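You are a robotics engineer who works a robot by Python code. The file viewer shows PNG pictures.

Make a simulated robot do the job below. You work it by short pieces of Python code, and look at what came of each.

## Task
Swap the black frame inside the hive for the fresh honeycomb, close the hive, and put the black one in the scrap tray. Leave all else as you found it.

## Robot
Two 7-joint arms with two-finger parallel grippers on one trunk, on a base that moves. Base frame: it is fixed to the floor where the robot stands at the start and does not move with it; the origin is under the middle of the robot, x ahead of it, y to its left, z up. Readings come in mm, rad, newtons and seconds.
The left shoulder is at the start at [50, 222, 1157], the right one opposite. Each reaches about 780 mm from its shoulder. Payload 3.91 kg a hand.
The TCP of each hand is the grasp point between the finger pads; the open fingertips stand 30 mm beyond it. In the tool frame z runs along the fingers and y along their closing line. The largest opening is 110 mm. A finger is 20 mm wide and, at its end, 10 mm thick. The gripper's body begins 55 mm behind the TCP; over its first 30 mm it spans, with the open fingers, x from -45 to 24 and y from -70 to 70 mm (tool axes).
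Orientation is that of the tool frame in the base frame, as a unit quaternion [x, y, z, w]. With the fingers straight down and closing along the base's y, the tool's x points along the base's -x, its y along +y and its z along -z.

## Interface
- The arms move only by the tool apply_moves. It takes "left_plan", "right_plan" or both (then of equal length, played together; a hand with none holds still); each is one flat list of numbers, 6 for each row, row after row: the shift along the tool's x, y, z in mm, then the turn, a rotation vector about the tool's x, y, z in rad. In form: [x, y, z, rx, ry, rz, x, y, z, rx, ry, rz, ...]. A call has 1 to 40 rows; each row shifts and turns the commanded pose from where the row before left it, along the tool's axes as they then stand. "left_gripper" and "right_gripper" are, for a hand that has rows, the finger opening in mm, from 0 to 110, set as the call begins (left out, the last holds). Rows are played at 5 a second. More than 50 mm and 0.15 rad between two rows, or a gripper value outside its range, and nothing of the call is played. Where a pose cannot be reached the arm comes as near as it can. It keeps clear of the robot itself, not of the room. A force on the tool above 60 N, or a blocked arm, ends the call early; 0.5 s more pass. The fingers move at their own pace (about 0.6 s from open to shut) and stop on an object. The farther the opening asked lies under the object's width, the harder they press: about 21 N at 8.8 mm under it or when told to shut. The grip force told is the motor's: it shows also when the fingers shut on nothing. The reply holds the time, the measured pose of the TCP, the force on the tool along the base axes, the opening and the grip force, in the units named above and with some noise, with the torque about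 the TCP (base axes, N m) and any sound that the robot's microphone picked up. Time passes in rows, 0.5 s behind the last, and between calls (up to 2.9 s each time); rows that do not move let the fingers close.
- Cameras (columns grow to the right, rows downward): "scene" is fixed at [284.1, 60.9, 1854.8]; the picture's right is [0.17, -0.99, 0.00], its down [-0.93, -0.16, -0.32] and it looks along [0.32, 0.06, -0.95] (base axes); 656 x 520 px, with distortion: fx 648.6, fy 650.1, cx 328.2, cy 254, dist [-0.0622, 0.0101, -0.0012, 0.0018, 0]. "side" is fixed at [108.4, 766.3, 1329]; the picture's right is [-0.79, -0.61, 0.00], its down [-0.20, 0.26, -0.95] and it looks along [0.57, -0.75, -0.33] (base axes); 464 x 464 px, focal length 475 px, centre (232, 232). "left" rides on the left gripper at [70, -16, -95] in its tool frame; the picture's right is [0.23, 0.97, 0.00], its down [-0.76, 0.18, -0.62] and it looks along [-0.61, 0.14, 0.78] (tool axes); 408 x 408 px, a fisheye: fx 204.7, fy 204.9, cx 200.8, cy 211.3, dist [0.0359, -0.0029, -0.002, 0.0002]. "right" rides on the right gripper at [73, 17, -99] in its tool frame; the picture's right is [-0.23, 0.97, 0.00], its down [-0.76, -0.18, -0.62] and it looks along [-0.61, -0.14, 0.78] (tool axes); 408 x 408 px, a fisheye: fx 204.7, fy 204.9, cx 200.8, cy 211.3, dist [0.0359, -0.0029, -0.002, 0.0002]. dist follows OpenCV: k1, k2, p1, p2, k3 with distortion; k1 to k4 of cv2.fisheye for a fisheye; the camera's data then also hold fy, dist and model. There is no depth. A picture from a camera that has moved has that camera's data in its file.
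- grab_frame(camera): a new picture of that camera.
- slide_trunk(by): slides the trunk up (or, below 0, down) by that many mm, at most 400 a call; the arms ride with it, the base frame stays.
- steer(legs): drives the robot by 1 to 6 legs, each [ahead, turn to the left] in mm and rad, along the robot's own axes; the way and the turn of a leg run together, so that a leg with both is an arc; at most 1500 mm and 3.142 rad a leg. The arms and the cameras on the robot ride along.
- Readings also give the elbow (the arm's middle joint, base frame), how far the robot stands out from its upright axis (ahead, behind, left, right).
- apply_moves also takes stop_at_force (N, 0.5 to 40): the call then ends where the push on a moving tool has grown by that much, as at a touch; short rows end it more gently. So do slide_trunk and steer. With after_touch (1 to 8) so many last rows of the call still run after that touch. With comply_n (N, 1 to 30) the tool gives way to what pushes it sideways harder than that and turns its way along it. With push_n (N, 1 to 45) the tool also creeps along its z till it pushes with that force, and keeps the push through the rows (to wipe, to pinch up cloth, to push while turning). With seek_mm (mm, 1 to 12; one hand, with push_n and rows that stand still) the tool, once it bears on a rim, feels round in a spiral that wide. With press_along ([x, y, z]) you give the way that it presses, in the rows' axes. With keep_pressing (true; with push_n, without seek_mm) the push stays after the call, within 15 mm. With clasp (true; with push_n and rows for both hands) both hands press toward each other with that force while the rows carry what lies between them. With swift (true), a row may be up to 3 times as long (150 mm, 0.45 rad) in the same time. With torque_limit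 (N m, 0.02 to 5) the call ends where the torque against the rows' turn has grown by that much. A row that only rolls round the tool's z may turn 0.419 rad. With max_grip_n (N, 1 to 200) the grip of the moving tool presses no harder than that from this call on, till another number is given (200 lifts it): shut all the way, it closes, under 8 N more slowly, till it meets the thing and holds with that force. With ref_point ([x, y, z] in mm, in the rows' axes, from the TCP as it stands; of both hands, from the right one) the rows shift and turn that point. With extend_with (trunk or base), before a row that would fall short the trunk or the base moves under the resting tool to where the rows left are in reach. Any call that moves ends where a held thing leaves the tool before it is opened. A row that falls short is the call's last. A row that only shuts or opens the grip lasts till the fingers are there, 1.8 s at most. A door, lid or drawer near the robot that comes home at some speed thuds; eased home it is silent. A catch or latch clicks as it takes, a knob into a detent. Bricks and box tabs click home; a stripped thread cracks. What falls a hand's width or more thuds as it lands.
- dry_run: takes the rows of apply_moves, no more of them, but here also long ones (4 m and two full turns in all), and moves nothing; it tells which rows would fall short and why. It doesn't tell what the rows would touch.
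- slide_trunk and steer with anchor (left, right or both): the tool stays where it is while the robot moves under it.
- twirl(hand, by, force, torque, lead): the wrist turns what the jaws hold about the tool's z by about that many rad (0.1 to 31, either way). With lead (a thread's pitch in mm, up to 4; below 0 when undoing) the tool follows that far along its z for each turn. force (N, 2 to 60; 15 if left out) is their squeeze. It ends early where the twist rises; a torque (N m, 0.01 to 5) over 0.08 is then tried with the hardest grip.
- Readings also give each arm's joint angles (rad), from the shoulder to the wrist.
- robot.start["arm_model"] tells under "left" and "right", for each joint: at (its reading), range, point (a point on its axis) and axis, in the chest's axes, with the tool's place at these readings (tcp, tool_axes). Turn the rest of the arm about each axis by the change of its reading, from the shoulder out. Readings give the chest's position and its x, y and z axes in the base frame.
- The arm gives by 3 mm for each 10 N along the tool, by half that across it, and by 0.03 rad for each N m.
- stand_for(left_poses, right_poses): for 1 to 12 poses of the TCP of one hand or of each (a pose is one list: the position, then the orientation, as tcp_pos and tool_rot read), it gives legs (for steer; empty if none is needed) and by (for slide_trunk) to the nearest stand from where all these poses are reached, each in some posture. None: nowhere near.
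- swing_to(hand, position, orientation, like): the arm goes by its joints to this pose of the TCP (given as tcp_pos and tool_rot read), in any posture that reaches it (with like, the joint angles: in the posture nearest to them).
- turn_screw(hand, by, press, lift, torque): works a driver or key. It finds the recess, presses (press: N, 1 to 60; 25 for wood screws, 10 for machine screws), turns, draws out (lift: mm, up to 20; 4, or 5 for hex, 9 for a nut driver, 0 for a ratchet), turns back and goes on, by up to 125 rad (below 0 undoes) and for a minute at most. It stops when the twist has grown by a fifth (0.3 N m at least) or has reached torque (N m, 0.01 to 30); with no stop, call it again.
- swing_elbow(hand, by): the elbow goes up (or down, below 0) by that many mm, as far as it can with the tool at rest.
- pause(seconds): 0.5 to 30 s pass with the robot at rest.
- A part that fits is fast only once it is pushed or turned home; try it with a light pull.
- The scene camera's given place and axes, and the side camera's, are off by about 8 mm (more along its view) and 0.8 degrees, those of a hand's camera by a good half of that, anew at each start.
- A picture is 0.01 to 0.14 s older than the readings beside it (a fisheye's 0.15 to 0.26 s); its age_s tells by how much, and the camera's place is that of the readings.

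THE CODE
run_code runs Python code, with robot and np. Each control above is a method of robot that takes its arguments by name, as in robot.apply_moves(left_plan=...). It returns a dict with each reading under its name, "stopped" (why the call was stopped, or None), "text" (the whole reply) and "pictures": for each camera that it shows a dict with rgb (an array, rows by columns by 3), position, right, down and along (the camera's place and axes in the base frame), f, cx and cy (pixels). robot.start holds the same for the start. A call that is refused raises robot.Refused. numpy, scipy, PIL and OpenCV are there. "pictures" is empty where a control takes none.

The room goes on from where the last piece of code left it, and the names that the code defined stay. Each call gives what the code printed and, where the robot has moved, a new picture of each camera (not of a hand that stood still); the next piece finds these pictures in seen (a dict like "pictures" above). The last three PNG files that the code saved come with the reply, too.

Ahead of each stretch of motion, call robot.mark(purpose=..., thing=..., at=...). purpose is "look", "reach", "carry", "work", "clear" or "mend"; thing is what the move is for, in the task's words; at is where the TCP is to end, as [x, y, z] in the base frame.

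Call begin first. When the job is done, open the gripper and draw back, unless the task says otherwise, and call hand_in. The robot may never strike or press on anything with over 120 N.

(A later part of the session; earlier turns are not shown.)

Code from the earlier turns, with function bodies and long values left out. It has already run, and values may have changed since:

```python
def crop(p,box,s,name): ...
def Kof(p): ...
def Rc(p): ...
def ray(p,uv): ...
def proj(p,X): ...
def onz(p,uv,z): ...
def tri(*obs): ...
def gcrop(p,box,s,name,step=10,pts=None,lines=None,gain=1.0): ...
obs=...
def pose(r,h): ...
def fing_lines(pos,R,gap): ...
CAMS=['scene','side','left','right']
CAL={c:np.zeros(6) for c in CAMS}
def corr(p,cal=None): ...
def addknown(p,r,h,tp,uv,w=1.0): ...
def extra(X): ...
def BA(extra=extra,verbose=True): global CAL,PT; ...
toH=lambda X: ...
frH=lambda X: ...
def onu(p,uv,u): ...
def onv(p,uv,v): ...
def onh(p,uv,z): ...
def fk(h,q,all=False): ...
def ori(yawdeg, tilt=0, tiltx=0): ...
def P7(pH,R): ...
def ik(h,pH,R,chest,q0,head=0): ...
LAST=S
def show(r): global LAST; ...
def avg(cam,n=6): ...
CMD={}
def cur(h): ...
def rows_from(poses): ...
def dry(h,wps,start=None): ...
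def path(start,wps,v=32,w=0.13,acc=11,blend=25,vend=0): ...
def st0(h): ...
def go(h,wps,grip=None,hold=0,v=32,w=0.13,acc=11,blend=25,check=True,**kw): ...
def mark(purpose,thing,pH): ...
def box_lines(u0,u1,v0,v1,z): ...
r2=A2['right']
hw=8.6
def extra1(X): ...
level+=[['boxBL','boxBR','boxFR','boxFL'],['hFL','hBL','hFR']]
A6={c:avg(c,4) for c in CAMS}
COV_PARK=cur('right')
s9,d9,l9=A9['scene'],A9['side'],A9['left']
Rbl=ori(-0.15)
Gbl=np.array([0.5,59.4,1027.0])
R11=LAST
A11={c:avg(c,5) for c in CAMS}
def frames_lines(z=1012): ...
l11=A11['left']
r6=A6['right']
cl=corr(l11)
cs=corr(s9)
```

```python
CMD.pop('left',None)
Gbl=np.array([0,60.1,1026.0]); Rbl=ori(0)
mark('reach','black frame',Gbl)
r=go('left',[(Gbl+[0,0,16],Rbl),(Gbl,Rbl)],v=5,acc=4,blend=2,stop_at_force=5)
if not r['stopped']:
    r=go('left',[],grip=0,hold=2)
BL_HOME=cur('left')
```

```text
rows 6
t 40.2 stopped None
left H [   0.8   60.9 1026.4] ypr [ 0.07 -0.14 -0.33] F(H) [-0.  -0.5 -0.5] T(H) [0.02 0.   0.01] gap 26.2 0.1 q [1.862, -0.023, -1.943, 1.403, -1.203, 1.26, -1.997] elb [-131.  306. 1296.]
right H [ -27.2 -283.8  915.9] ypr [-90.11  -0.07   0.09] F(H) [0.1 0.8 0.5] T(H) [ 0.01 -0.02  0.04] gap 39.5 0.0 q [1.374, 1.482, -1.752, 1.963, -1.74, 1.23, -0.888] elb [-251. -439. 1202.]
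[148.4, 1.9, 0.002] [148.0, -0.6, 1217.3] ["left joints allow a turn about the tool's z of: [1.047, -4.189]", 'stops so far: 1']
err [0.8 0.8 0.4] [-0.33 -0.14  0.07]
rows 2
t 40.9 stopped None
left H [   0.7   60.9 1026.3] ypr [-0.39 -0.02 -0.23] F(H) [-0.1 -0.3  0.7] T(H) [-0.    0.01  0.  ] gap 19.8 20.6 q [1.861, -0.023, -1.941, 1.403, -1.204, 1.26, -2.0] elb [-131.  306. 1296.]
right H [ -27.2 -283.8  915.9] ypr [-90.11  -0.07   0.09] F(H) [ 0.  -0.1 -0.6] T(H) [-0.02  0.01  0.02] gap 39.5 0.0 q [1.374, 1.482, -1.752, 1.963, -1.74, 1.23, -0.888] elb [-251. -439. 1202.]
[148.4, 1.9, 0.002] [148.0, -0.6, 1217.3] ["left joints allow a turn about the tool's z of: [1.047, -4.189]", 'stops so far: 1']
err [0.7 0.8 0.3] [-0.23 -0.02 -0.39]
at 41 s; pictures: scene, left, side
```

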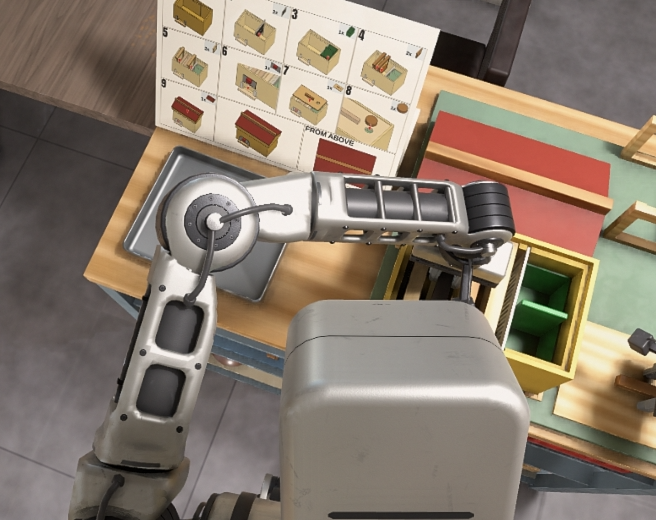

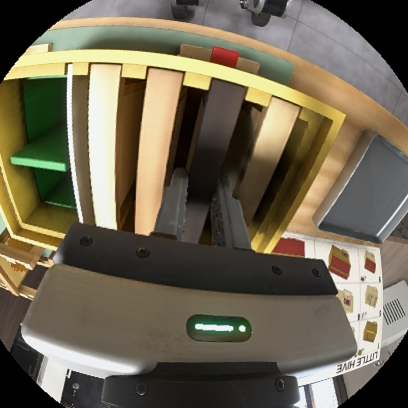

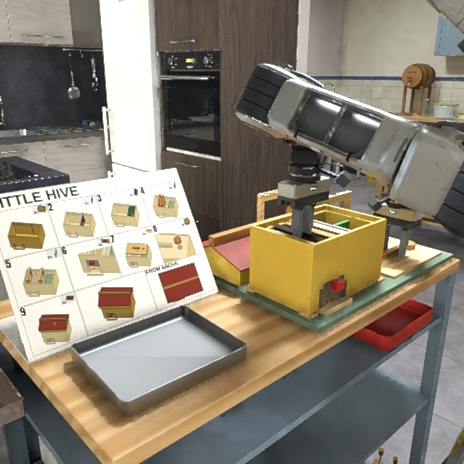

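```python
A12l=avg('left',3)
mark('carry','black frame',(0,60,1172))
r=go('left',[(Gbl+[-0.4,-0.5,146],Rbl)],v=18,acc=2.5)
R13=LAST; A13={c:avg(c,5) for c in CAMS}
gcrop(A13['side'],(240,120,400,260),8,'a.png')
```

```text
rows 16
t 44.4 stopped None
left H [  -0.5   59.7 1173. ] ypr [-0.28 -0.02 -0.23] F(H) [ 0.1  0.4 -1.6] T(H) [-0.01  0.01  0.02] gap 19.8 20.8 q [2.077, -0.01, -1.763, 1.274, -1.028, 1.543, -2.086] elb [-157.  304. 1357.]
right H [ -27.1 -283.8  915.9] ypr [-90.11  -0.07   0.09] F(H) [-0.7  0.1 -1.4] T(H) [-0.02 -0.01  0.  ] gap 39.5 0.0 q [1.375, 1.482, -1.752, 1.963, -1.74, 1.23, -0.888] elb [-251. -439. 1202.]
[148.4, 1.9, 0.002] [148.1, -0.6, 1217.2] ["left joints allow a turn about the tool's z of: [0.873, -3.84]", 'stops so far: 1']
err [-0.1  0.1  1. ] [-0.23 -0.02 -0.28]
at 44 s; pictures: scene, left, side, a.png
```

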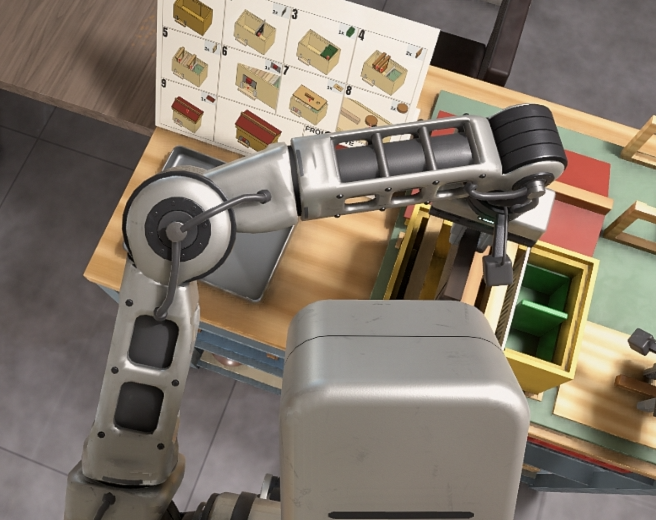

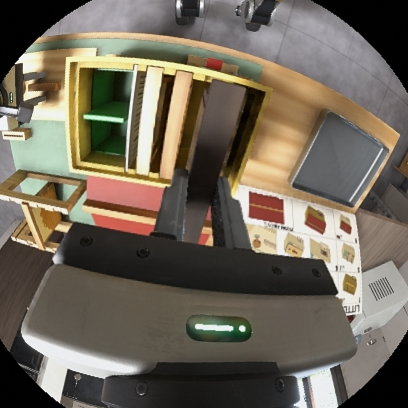

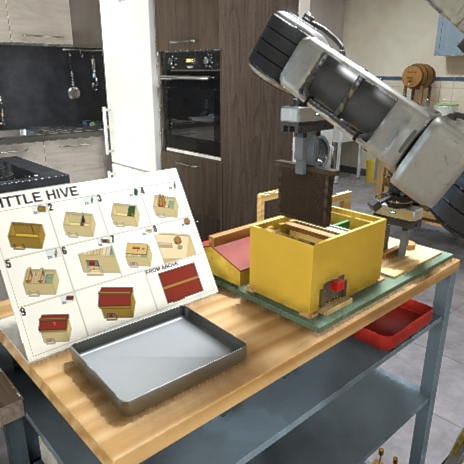

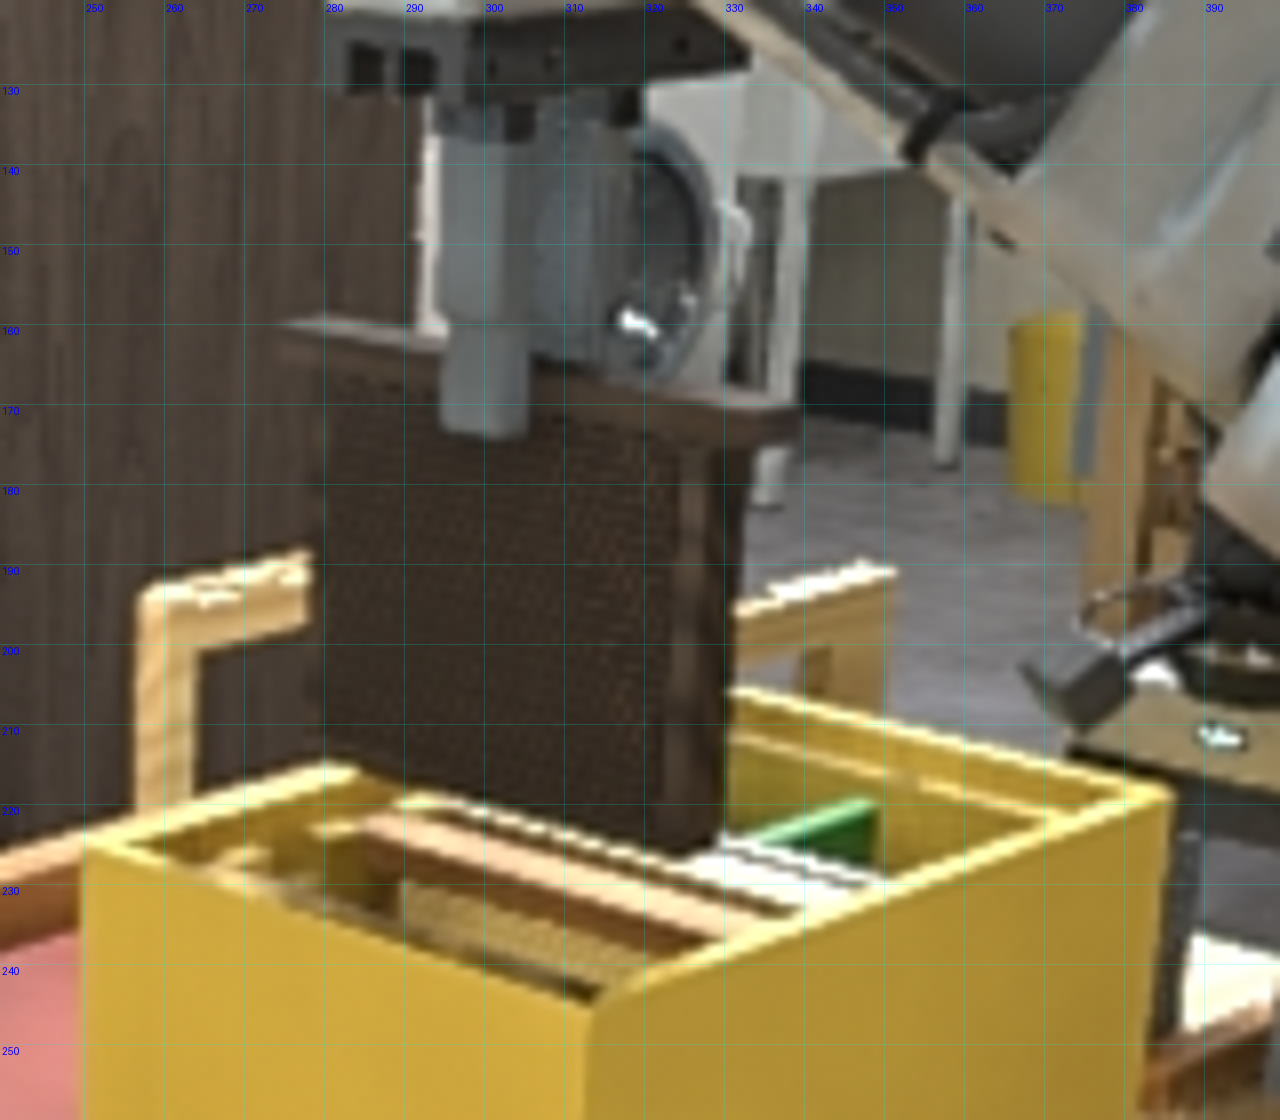

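```python
cd=corr(A13['side'])
print([onv(cd,uv,69.5).round(1) for uv in [(274,160),(333,171),(333,175.5),(324.5,227.3),(278,215.5),(327,178),(279,170)]])
l13=A13['left']
gcrop(l13,(0,150,110,270),10,'a.png',step=5)
def camat(h,pH,R):
    p=dict(A13[h]); p0,R0=pose(R13,h); Rr=R*R0.inv()
    p['position']=frH(pH)+Rr.apply(p['position']-p0)
    for k in ('right','down','along'): p[k]=Rr.apply(p[k])
    return corr(p)
for pH in [(0,270,1172),(20,265,1150),(0,280,1130)]:
    print(pH,proj(camat('left',pH,ori(0)),[frH(x) for x in [(-76,60,1011),(76,60,1011),(-76,60,1040),(76,60,1040),(-78,122,1024),(78,122,1024),(78,-122,1024),(-78,-122,1024)]]).round().tolist())
```

```text
[array([  76.3,   69.5, 1157.4]), array([ -74.9,   69.5, 1156.6]), array([ -75.7,   69.5, 1148.1]), array([ -64.3,   69.5, 1042.2]), array([  59.6,   69.5, 1039. ]), array([ -62.3,   69.5, 1141.1]), array([  61.2,   69.5, 1138.3])]
(0, 270, 1172) [[58.0, 61.0], [61.0, 159.0], [45.0, 62.0], [51.0, 168.0], [93.0, 59.0], [91.0, 169.0], [-13.0, 155.0], [-25.0, 72.0]]
(20, 265, 1150) [[52.0, 46.0], [55.0, 154.0], [38.0, 46.0], [44.0, 163.0], [90.0, 42.0], [86.0, 164.0], [-22.0, 151.0], [-34.0, 63.0]]
(0, 280, 1130) [[33.0, 63.0], [42.0, 171.0], [16.0, 65.0], [30.0, 181.0], [67.0, 59.0], [72.0, 182.0], [-31.0, 165.0], [-47.0, 79.0]]
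at 44 s; pictures: a.png
```

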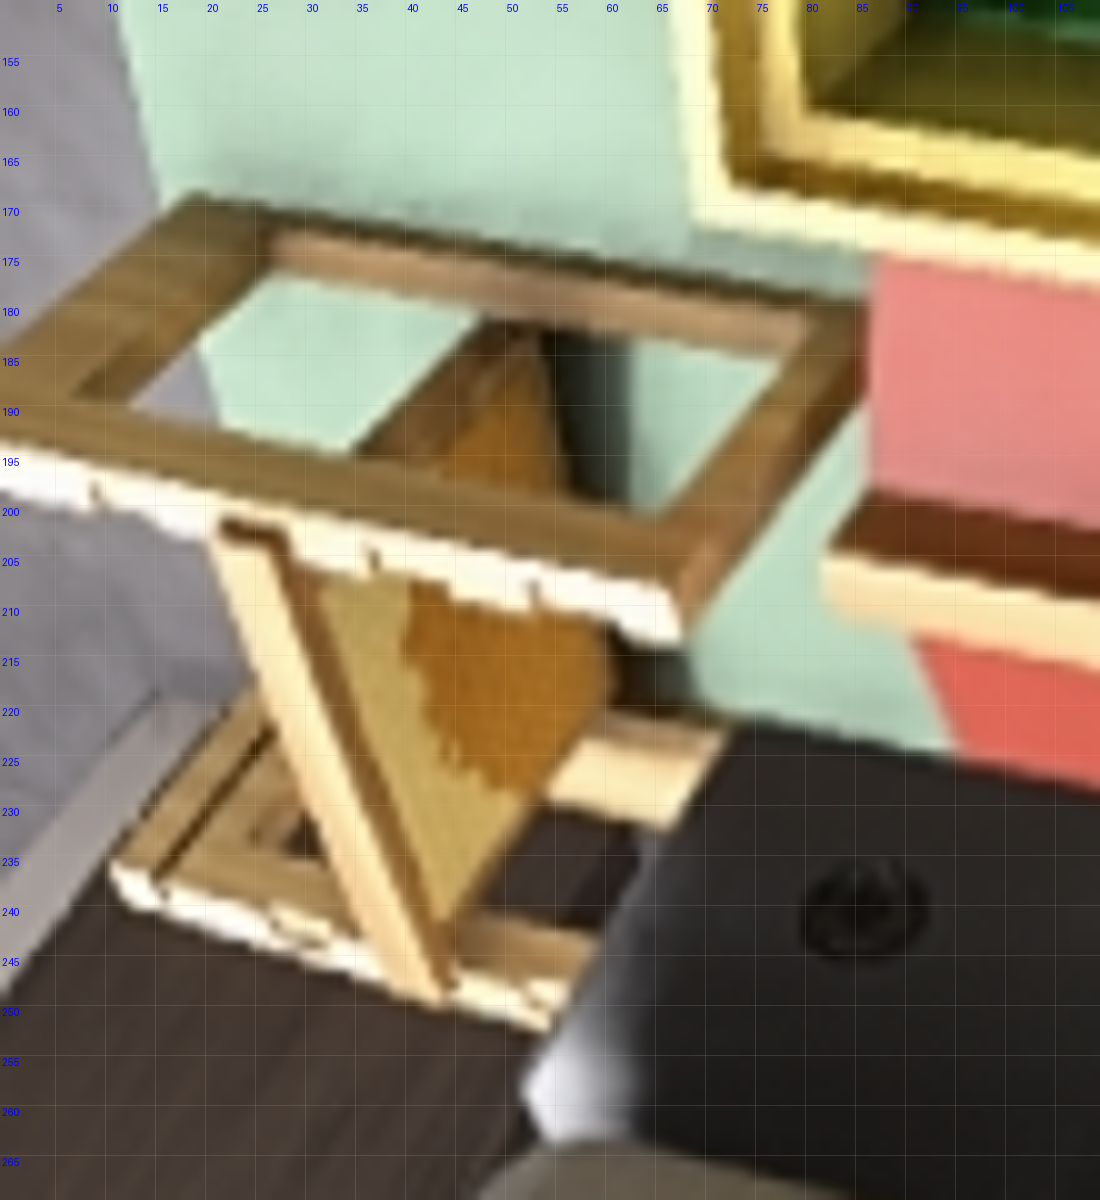

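```python
mark('carry','black frame',(-10,275,1172))
r=go('left',[((-10,275,1172),Rbl)],v=28,acc=7)
R14=LAST; A14={c:avg(c,6) for c in CAMS}
cl=corr(l13); cd=corr(d9); c2=corr(r2)
for nm,o in {'farL':[(cl,(43.5,250.3)),(cd,(283.5,185.8)),(c2,(384.8,259)),(corr(l11),(21,288))],'farR':[(cl,(38,249)),(cd,(289,185)),(c2,(382.7,264))],'nearL':[(cl,(26.3,204.6)),(cd,(322,195.2))],'nearR':[(cl,(20,203.3)),(cd,(327.5,194))]}.items():
    X,e=tri(*o); print(nm,toH(X).round(1),e)
print([onh(cl,uv,999).round(1) for uv in [(43.5,250.3),(38,249),(26.3,204.6),(20,203.3)]])
for k in ('rackBL','rackNL','rackBR'): print(k,toH(PT[k]).round(1))
gcrop(A14['scene'],(405,195,535,305),9,'a.png',step=5,gain=1.3)
gcrop(A14['left'],(0,40,130,200),7,'b.png',step=5)
```

```text
rows 12
t 47.2 stopped None
left H [  -8.2  278.  1173.3] ypr [-0.28 -0.02 -0.23] F(H) [ 0.7  1.  -1.1] T(H) [-0.01  0.03 -0.01] gap 19.8 21.4 q [2.107, 0.599, -1.841, 1.616, -1.131, 1.593, -2.351] elb [-224.  468. 1345.]
right H [ -27.2 -283.7  915.9] ypr [-90.11  -0.07   0.09] F(H) [-0.  -0.5 -0.7] T(H) [0.02 0.01 0.02] gap 39.5 0.1 q [1.374, 1.482, -1.754, 1.962, -1.74, 1.229, -0.888] elb [-253. -439. 1206.]
[148.4, 1.9, 0.002] [148.1, -0.6, 1217.9] ["left joints allow a turn about the tool's z of: [0.698, -5.585]", 'stops so far: 1']
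err [1.8 3.  1.3] [-0.23 -0.02 -0.28]
farL [ 356.1 -284.9  997.3] [3.9, 1.0, 3.3, 2.6]
farR [ 349.2 -298.  1001.6] [4.7, 2.9, 2.3]
nearL [ 210.  -287.5  995. ] [0.6, 0.6]
nearR [ 207.8 -307.6  996. ] [1.2, 1.2]
[array([ 360.5, -285.6,  999. ]), array([ 362. , -305.5,  999. ]), array([ 205.4, -283. ,  999. ]), array([ 205.9, -303.5,  999. ])]
rackBL [ 361.8 -174.5  991.5]
rackNL [ 209.2 -173.8  991.4]
rackBR [ 344.8 -411.6  991.4]
at 47 s; pictures: scene, left, side, a.png, b.png
```

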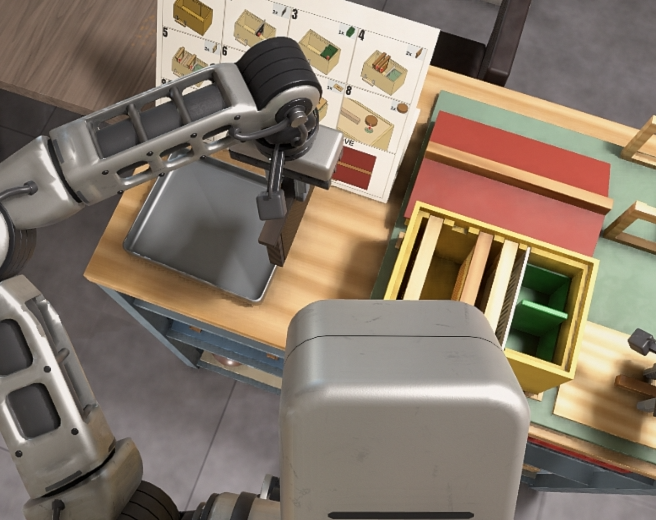

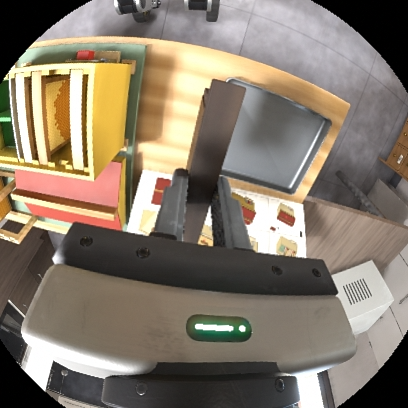

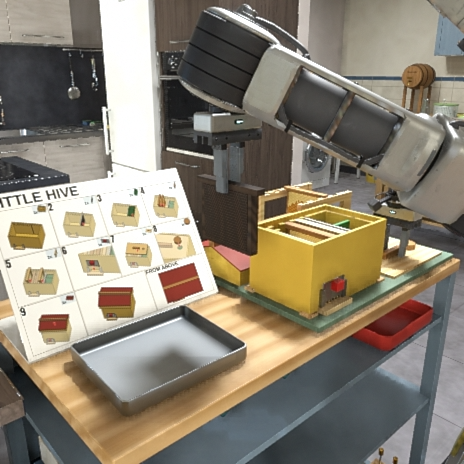

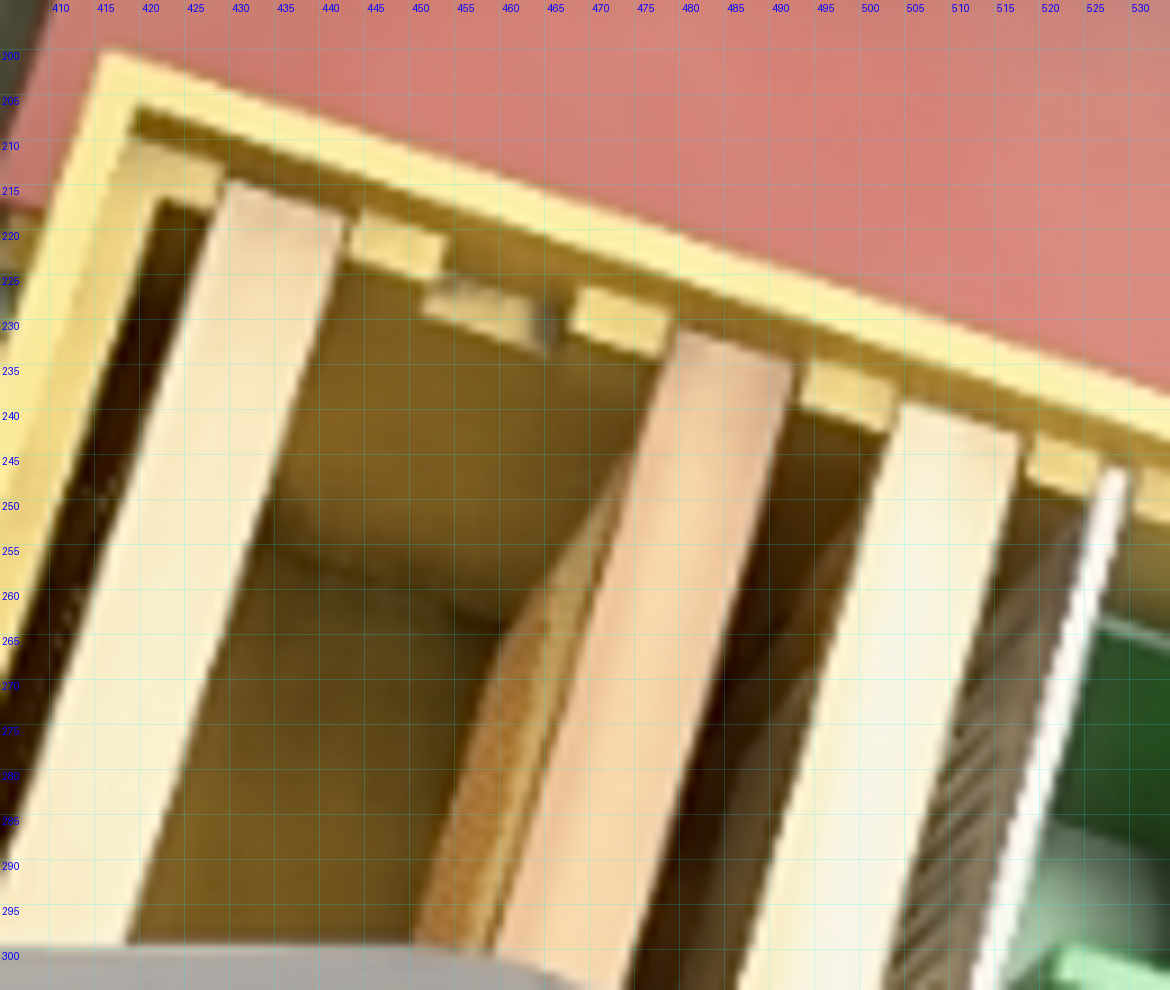

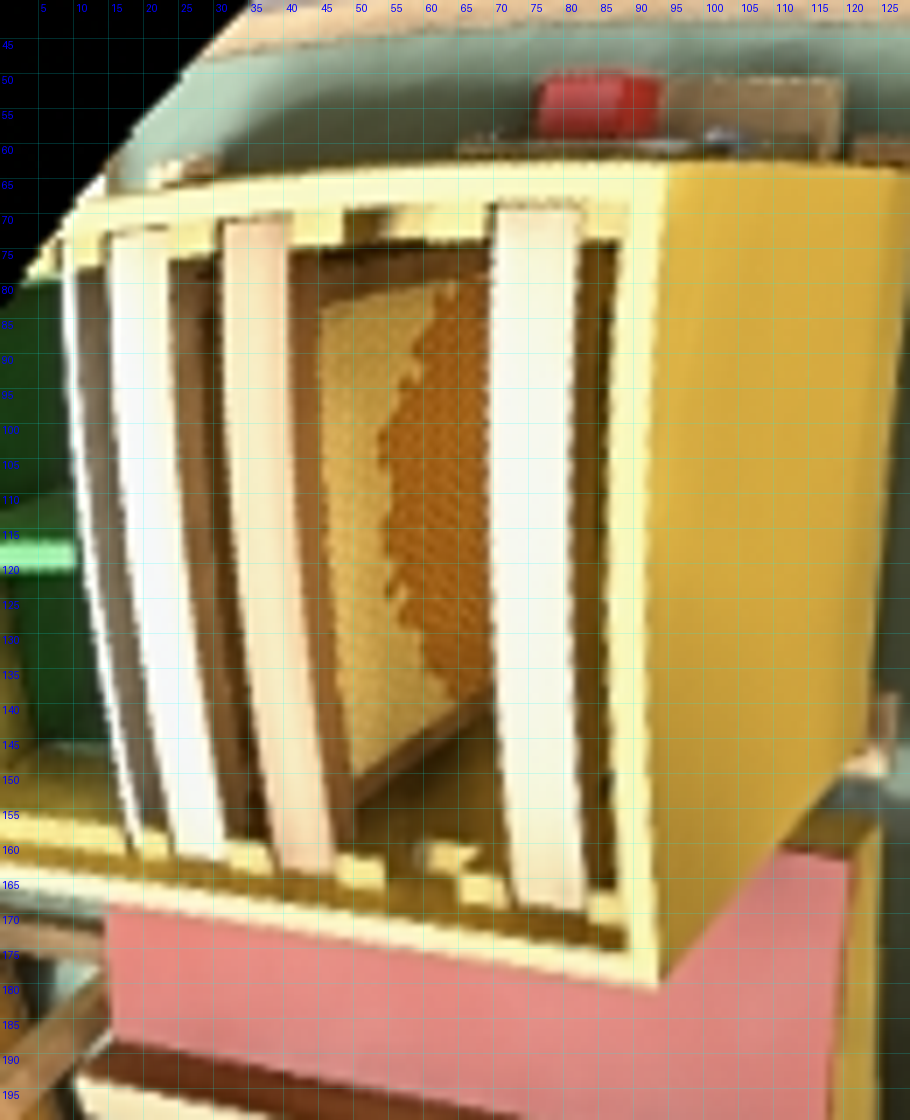

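```python
CMD.clear()
Rfr=ori(-179.99,-24); Gfr=np.array([271.3,-294,1011.4])
mark('reach','fresh honeycomb',Gfr)
p,R=cur('right')
r=go('right',[(p+[0,0,70],R),((110,-290,1062),ori(-145,-12)),(Gfr+[-8,0,52],Rfr),(Gfr+[0,0,27],Rfr)],v=30,acc=8,blend=[30,50,12])
R15=LAST; A15={c:avg(c,5) for c in CAMS}
gcrop(corr(A15['right']),(60,0,340,270),4.5,'a.png',lines=box_lines(202.5,355.5,-303.7,-284.3,998)+fing_lines(*pose(R15,'right'),R15['right_finger_gap']))
gcrop(corr(A15['side']),(260,140,360,230),10,'b.png',lines=fing_lines(*pose(R15,'right'),R15['right_finger_gap']))
```

```text
rows 20
t 51.5 stopped None
left H [  -8.1  277.5 1173.1] ypr [-0.28 -0.02 -0.23] F(H) [-1.2  0.2 -1.4] T(H) [-0.03  0.01  0.  ] gap 19.8 21.3 q [2.105, 0.599, -1.838, 1.614, -1.131, 1.597, -2.349] elb [-223.  470. 1346.]
right H [ 270.8 -293.3 1037.4] ypr [179.72  23.74  -0.11] F(H) [-0.8  0.4  1. ] T(H) [-0.04 -0.03  0.02] gap 39.5 0.1 q [1.532, 0.813, -1.51, 0.792, -1.676, 1.164, 0.164] elb [ -95. -319. 1210.]
[148.4, 1.9, 0.002] [146.5, -0.7, 1217.0] ["right joints allow a turn about the tool's z of: [2.793, -3.142]", 'stops so far: 1']
err [-0.5  0.7 -1. ] [ 0.1   0.26 -0.25]
at 52 s; pictures: scene, right, side, a.png, b.png
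```

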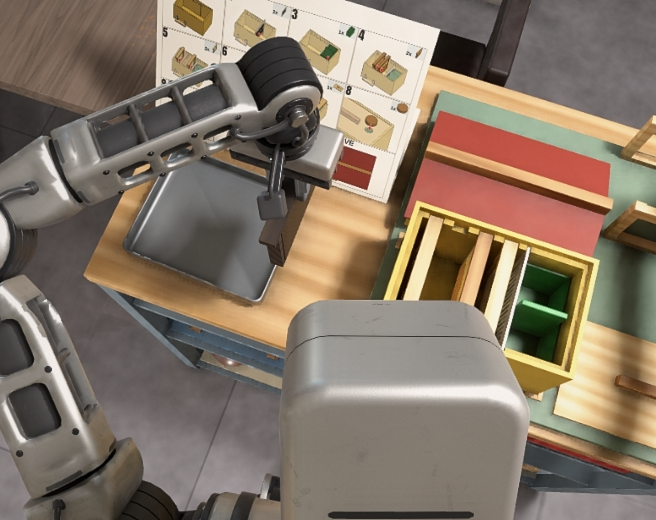

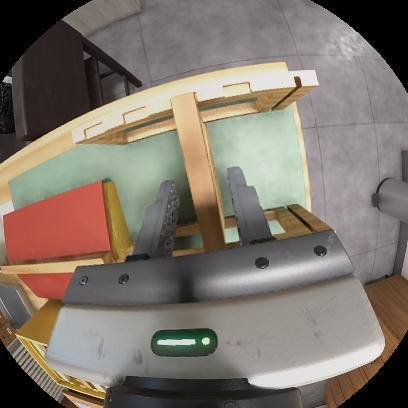

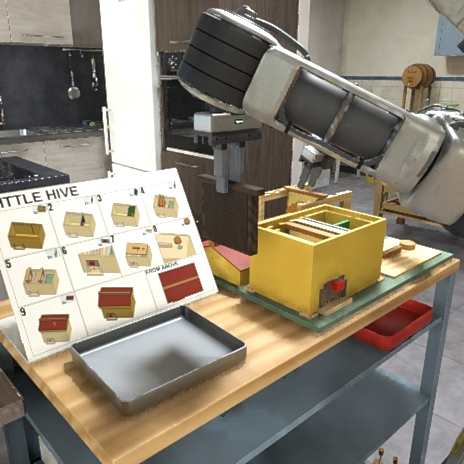

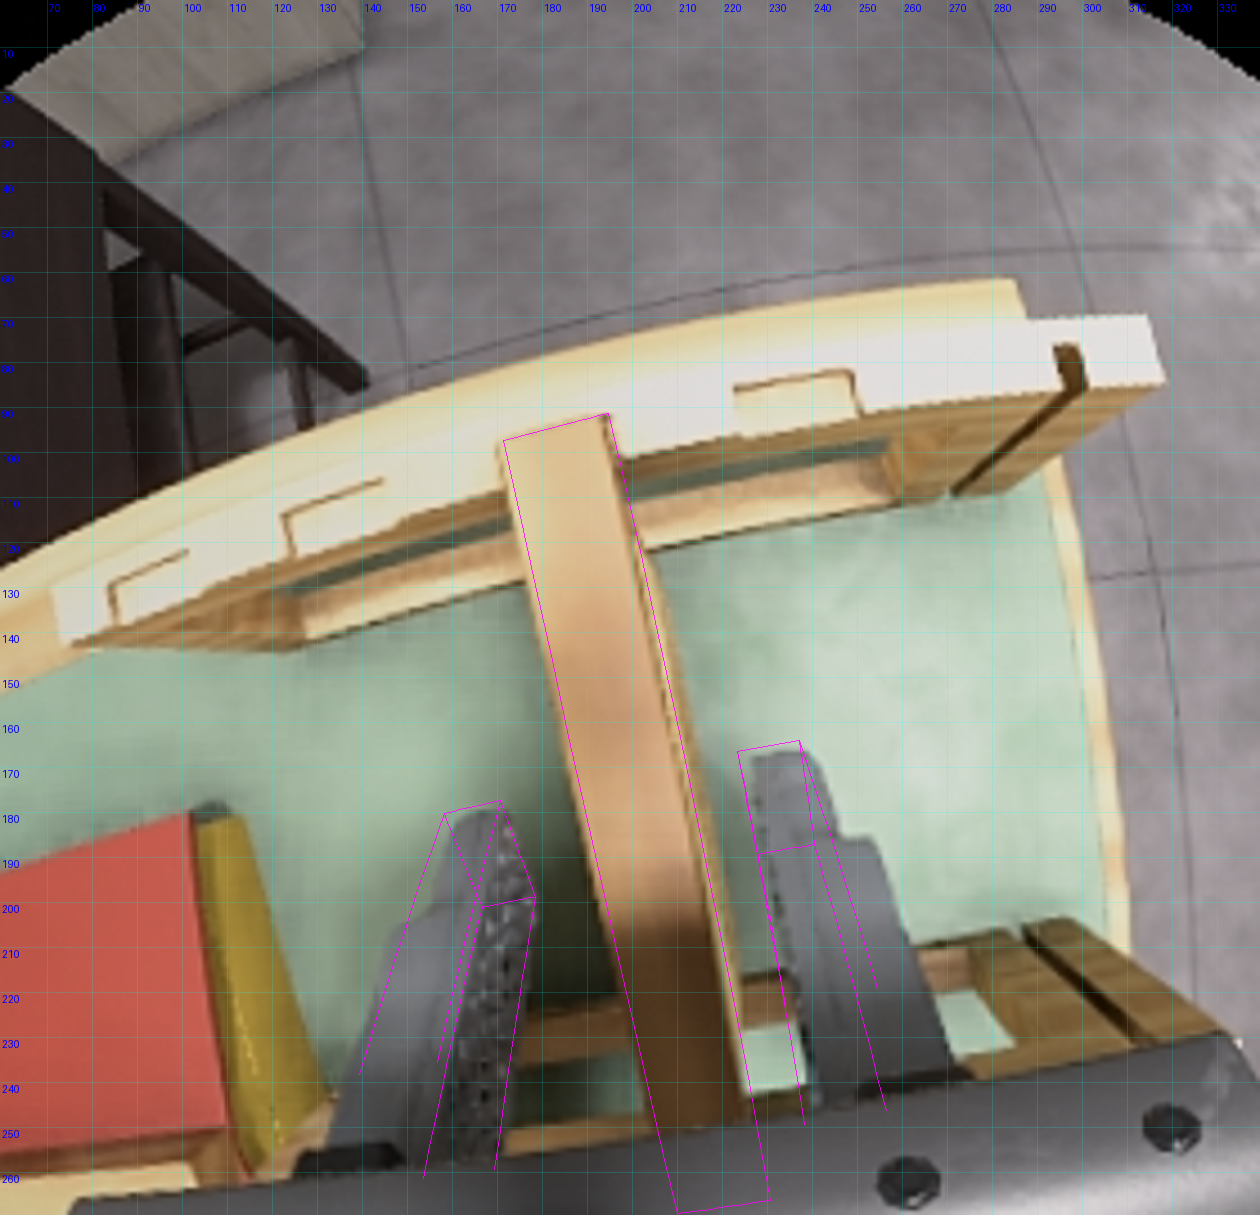

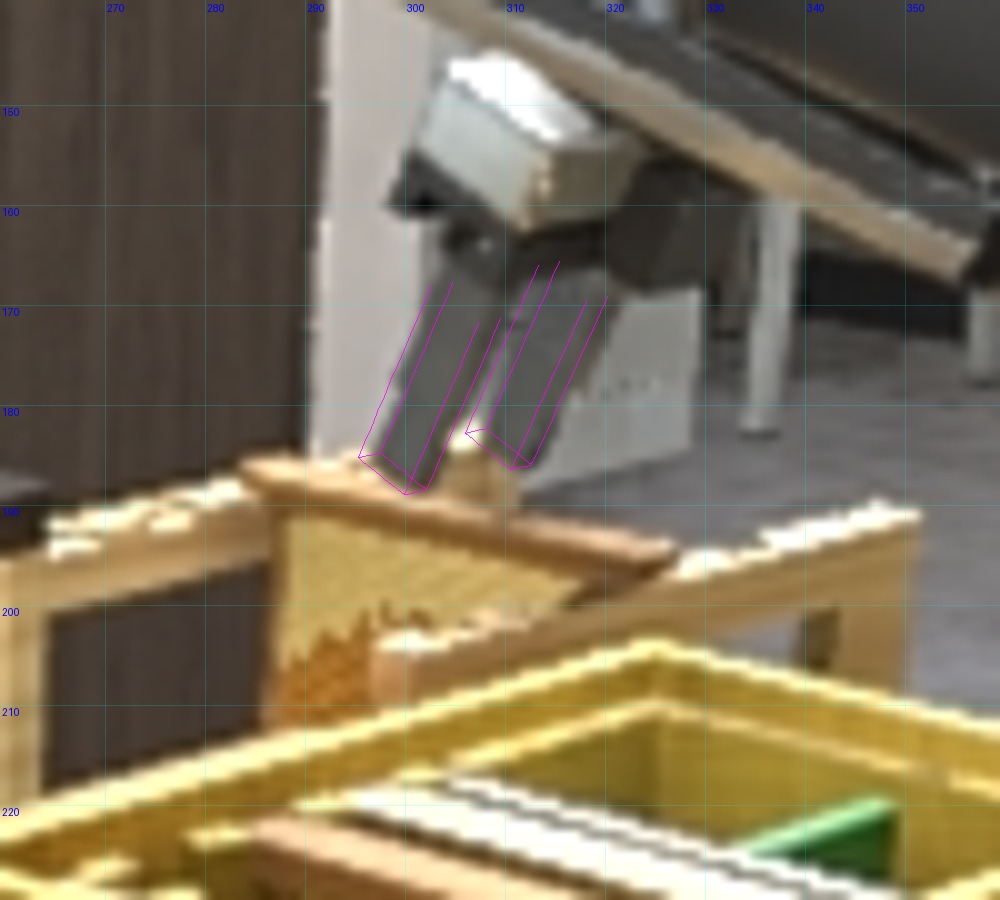

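```python
CMD.clear(); Gfr=np.array([271.0,-292.8,1009.8]); Rfr=ori(180,-24)
mark('reach','fresh honeycomb',Gfr)
r=go('right',[(Gfr,Rfr)],v=10,acc=5)
A16r=avg('right',3); R16=LAST
if not r['stopped'] and np.linalg.norm(r['right_wrist_force'])<4:
    r=go('right',[],grip=0,hold=2)
R17=LAST; A17={c:avg(c,5) for c in ('right','side')}
gcrop(corr(A17['right']),(130,60,280,270),5.5,'a.png',lines=box_lines(202.5,355.5,-303,-283.6,997))
gcrop(corr(A17['side']),(260,140,360,230),10,'b.png')
```

```text
rows 5
t 52.8 stopped None
left H [  -8.1  277.5 1173.1] ypr [-0.28 -0.02 -0.23] F(H) [-0.1 -1.  -1.3] T(H) [-0.    0.01 -0.04] gap 19.8 21.1 q [2.105, 0.599, -1.838, 1.614, -1.131, 1.597, -2.349] elb [-223.  470. 1346.]
right H [ 271.9 -294.6 1010.4] ypr [179.82  23.73  -0.2 ] F(H) [-0.1 -0.   0.1] T(H) [ 0.02  0.01 -0.02] gap 39.5 0.2 q [1.48, 0.806, -1.511, 0.782, -1.674, 1.11, 0.162] elb [ -91. -316. 1197.]
[148.4, 1.9, 0.002] [146.4, -0.7, 1217.0] ["right joints allow a turn about the tool's z of: [2.793, -3.142]", 'stops so far: 1']
err [ 0.9 -1.8  0.6] [ 0.19  0.27 -0.1 ]
rows 2
t 53.6 stopped None
left H [  -8.1  277.5 1173.1] ypr [-0.28 -0.02 -0.23] F(H) [ 0.1 -0.6 -0.4] T(H) [-0.    0.01 -0.02] gap 19.8 20.4 q [2.105, 0.599, -1.838, 1.614, -1.131, 1.597, -2.349] elb [-223.  470. 1346.]
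right H [ 271.9 -294.5 1010.2] ypr [179.84  23.85  -0.09] F(H) [-0.   0.1  0.3] T(H) [-0.03  0.04  0.03] gap 19.9 21.3 q [1.48, 0.805, -1.511, 0.782, -1.674, 1.11, 0.162] elb [ -91. -316. 1197.]
[148.4, 1.9, 0.002] [146.4, -0.7, 1217.0] ["right joints allow a turn about the tool's z of: [2.793, -3.142]", 'stops so far: 1']
err [ 0.9 -1.7  0.4] [ 0.08  0.15 -0.12]
at 54 s; pictures: scene, right, side, a.png, b.png
```

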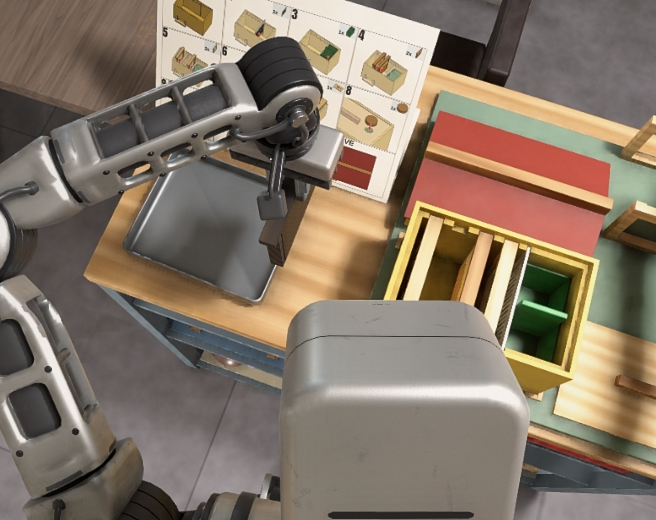

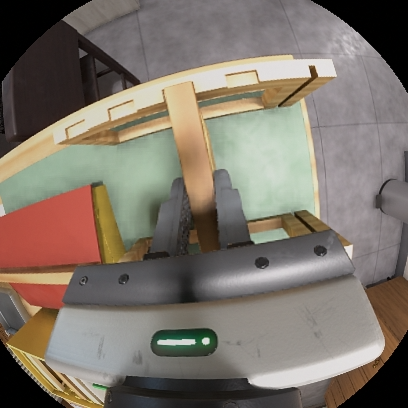

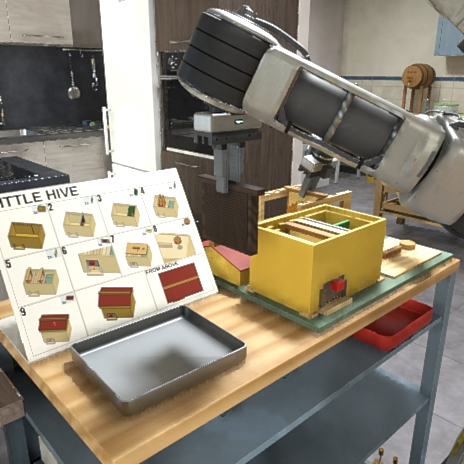

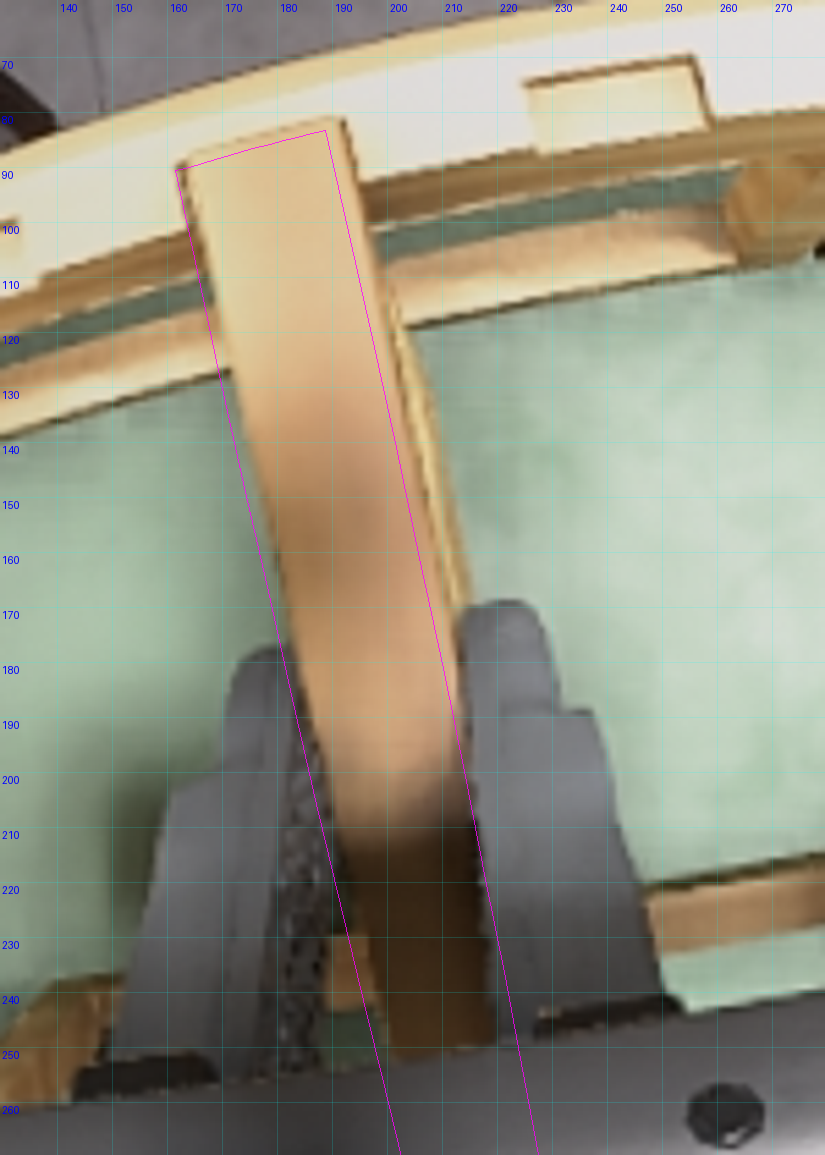

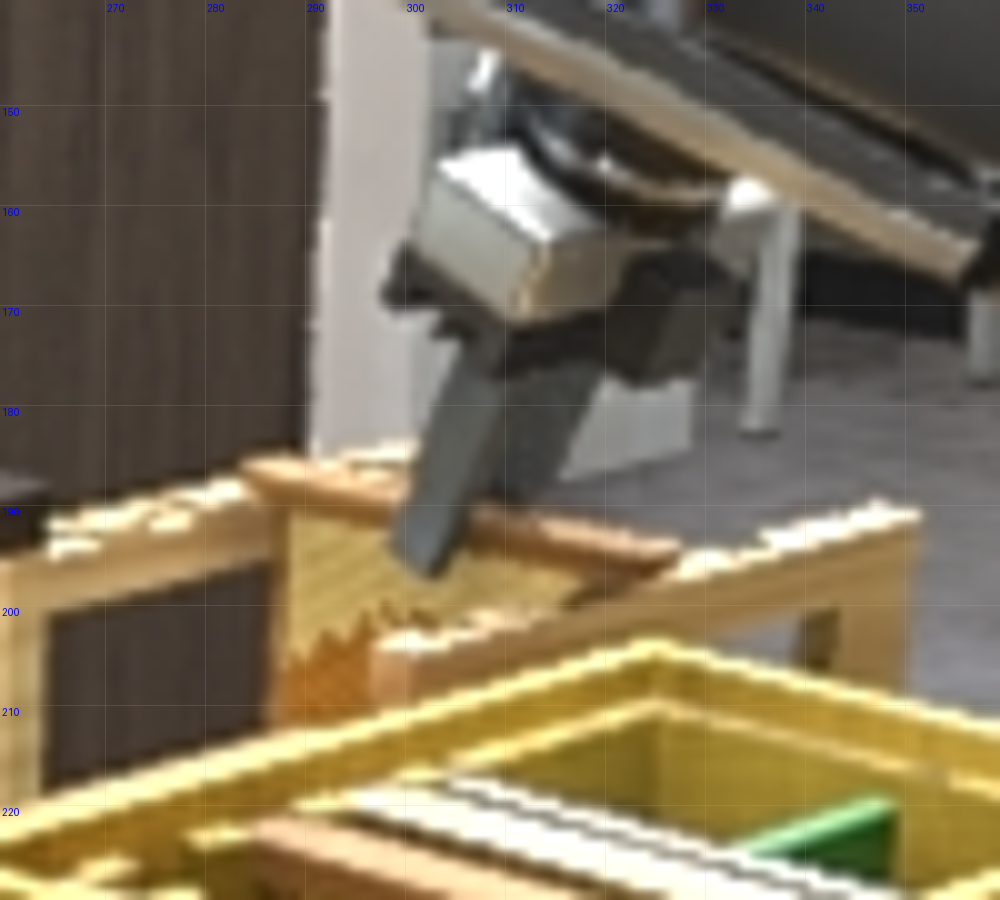

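```python
FR_GRASP=cur('right')
mark('carry','fresh honeycomb',(-8,60,1024))
r=go('right',[(Gfr+[0,0,158],Rfr),((-8.6,61,1185),Rfr),((-8.6,61,1154),Rfr)],v=27,acc=5,blend=[28,14])
R18=LAST; A18={c:avg(c,5) for c in CAMS}
def frame_lines(c):
    c=np.array(c,float); L=box_lines(c[0]-76.5,c[0]+76.5,c[1]-9.8,c[1]+9.8,c[2])+box_lines(c[0]-65,c[0]+65,c[1]-9.8,c[1]+9.8,c[2]-116)
    return L
c=cur('right')[0]+[8.1,0,-12.7]
gcrop(corr(A18['right']),(90,40,320,270),5,'a.png',lines=frame_lines(c))
gcrop(corr(A18['side']),(260,140,360,250),10,'b.png',lines=frame_lines(c))
gcrop(corr(A18['left']),(0,40,130,230),6,'c.png',lines=frame_lines(c))
```

```text
rows 29
t 59.7 stopped None
left H [  -8.   277.5 1173. ] ypr [-0.28 -0.02 -0.23] F(H) [-0.3 -0.2 -1. ] T(H) [ 0.01 -0.01  0.  ] gap 19.8 21.5 q [2.105, 0.599, -1.838, 1.616, -1.133, 1.595, -2.349] elb [-223.  470. 1346.]
right H [  -9.7   58.6 1153.5] ypr [179.97  24.22   0.02] F(H) [ 0.9 -0.5 -1.8] T(H) [-0.01 -0.03  0.03] gap 19.9 21.0 q [1.885, 0.473, -1.524, 1.997, -1.656, 1.679, 1.674] elb [ -67. -231. 1305.]
[148.4, 1.9, 0.002] [147.0, 0.1, 1217.9] ["right joints allow a turn about the tool's z of: [1.396, -4.538]", 'stops so far: 1']
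err [-1.1 -2.4 -0.5] [-0.02 -0.22 -0.04]
at 60 s; pictures: scene, right, side, a.png, b.png, c.png
```

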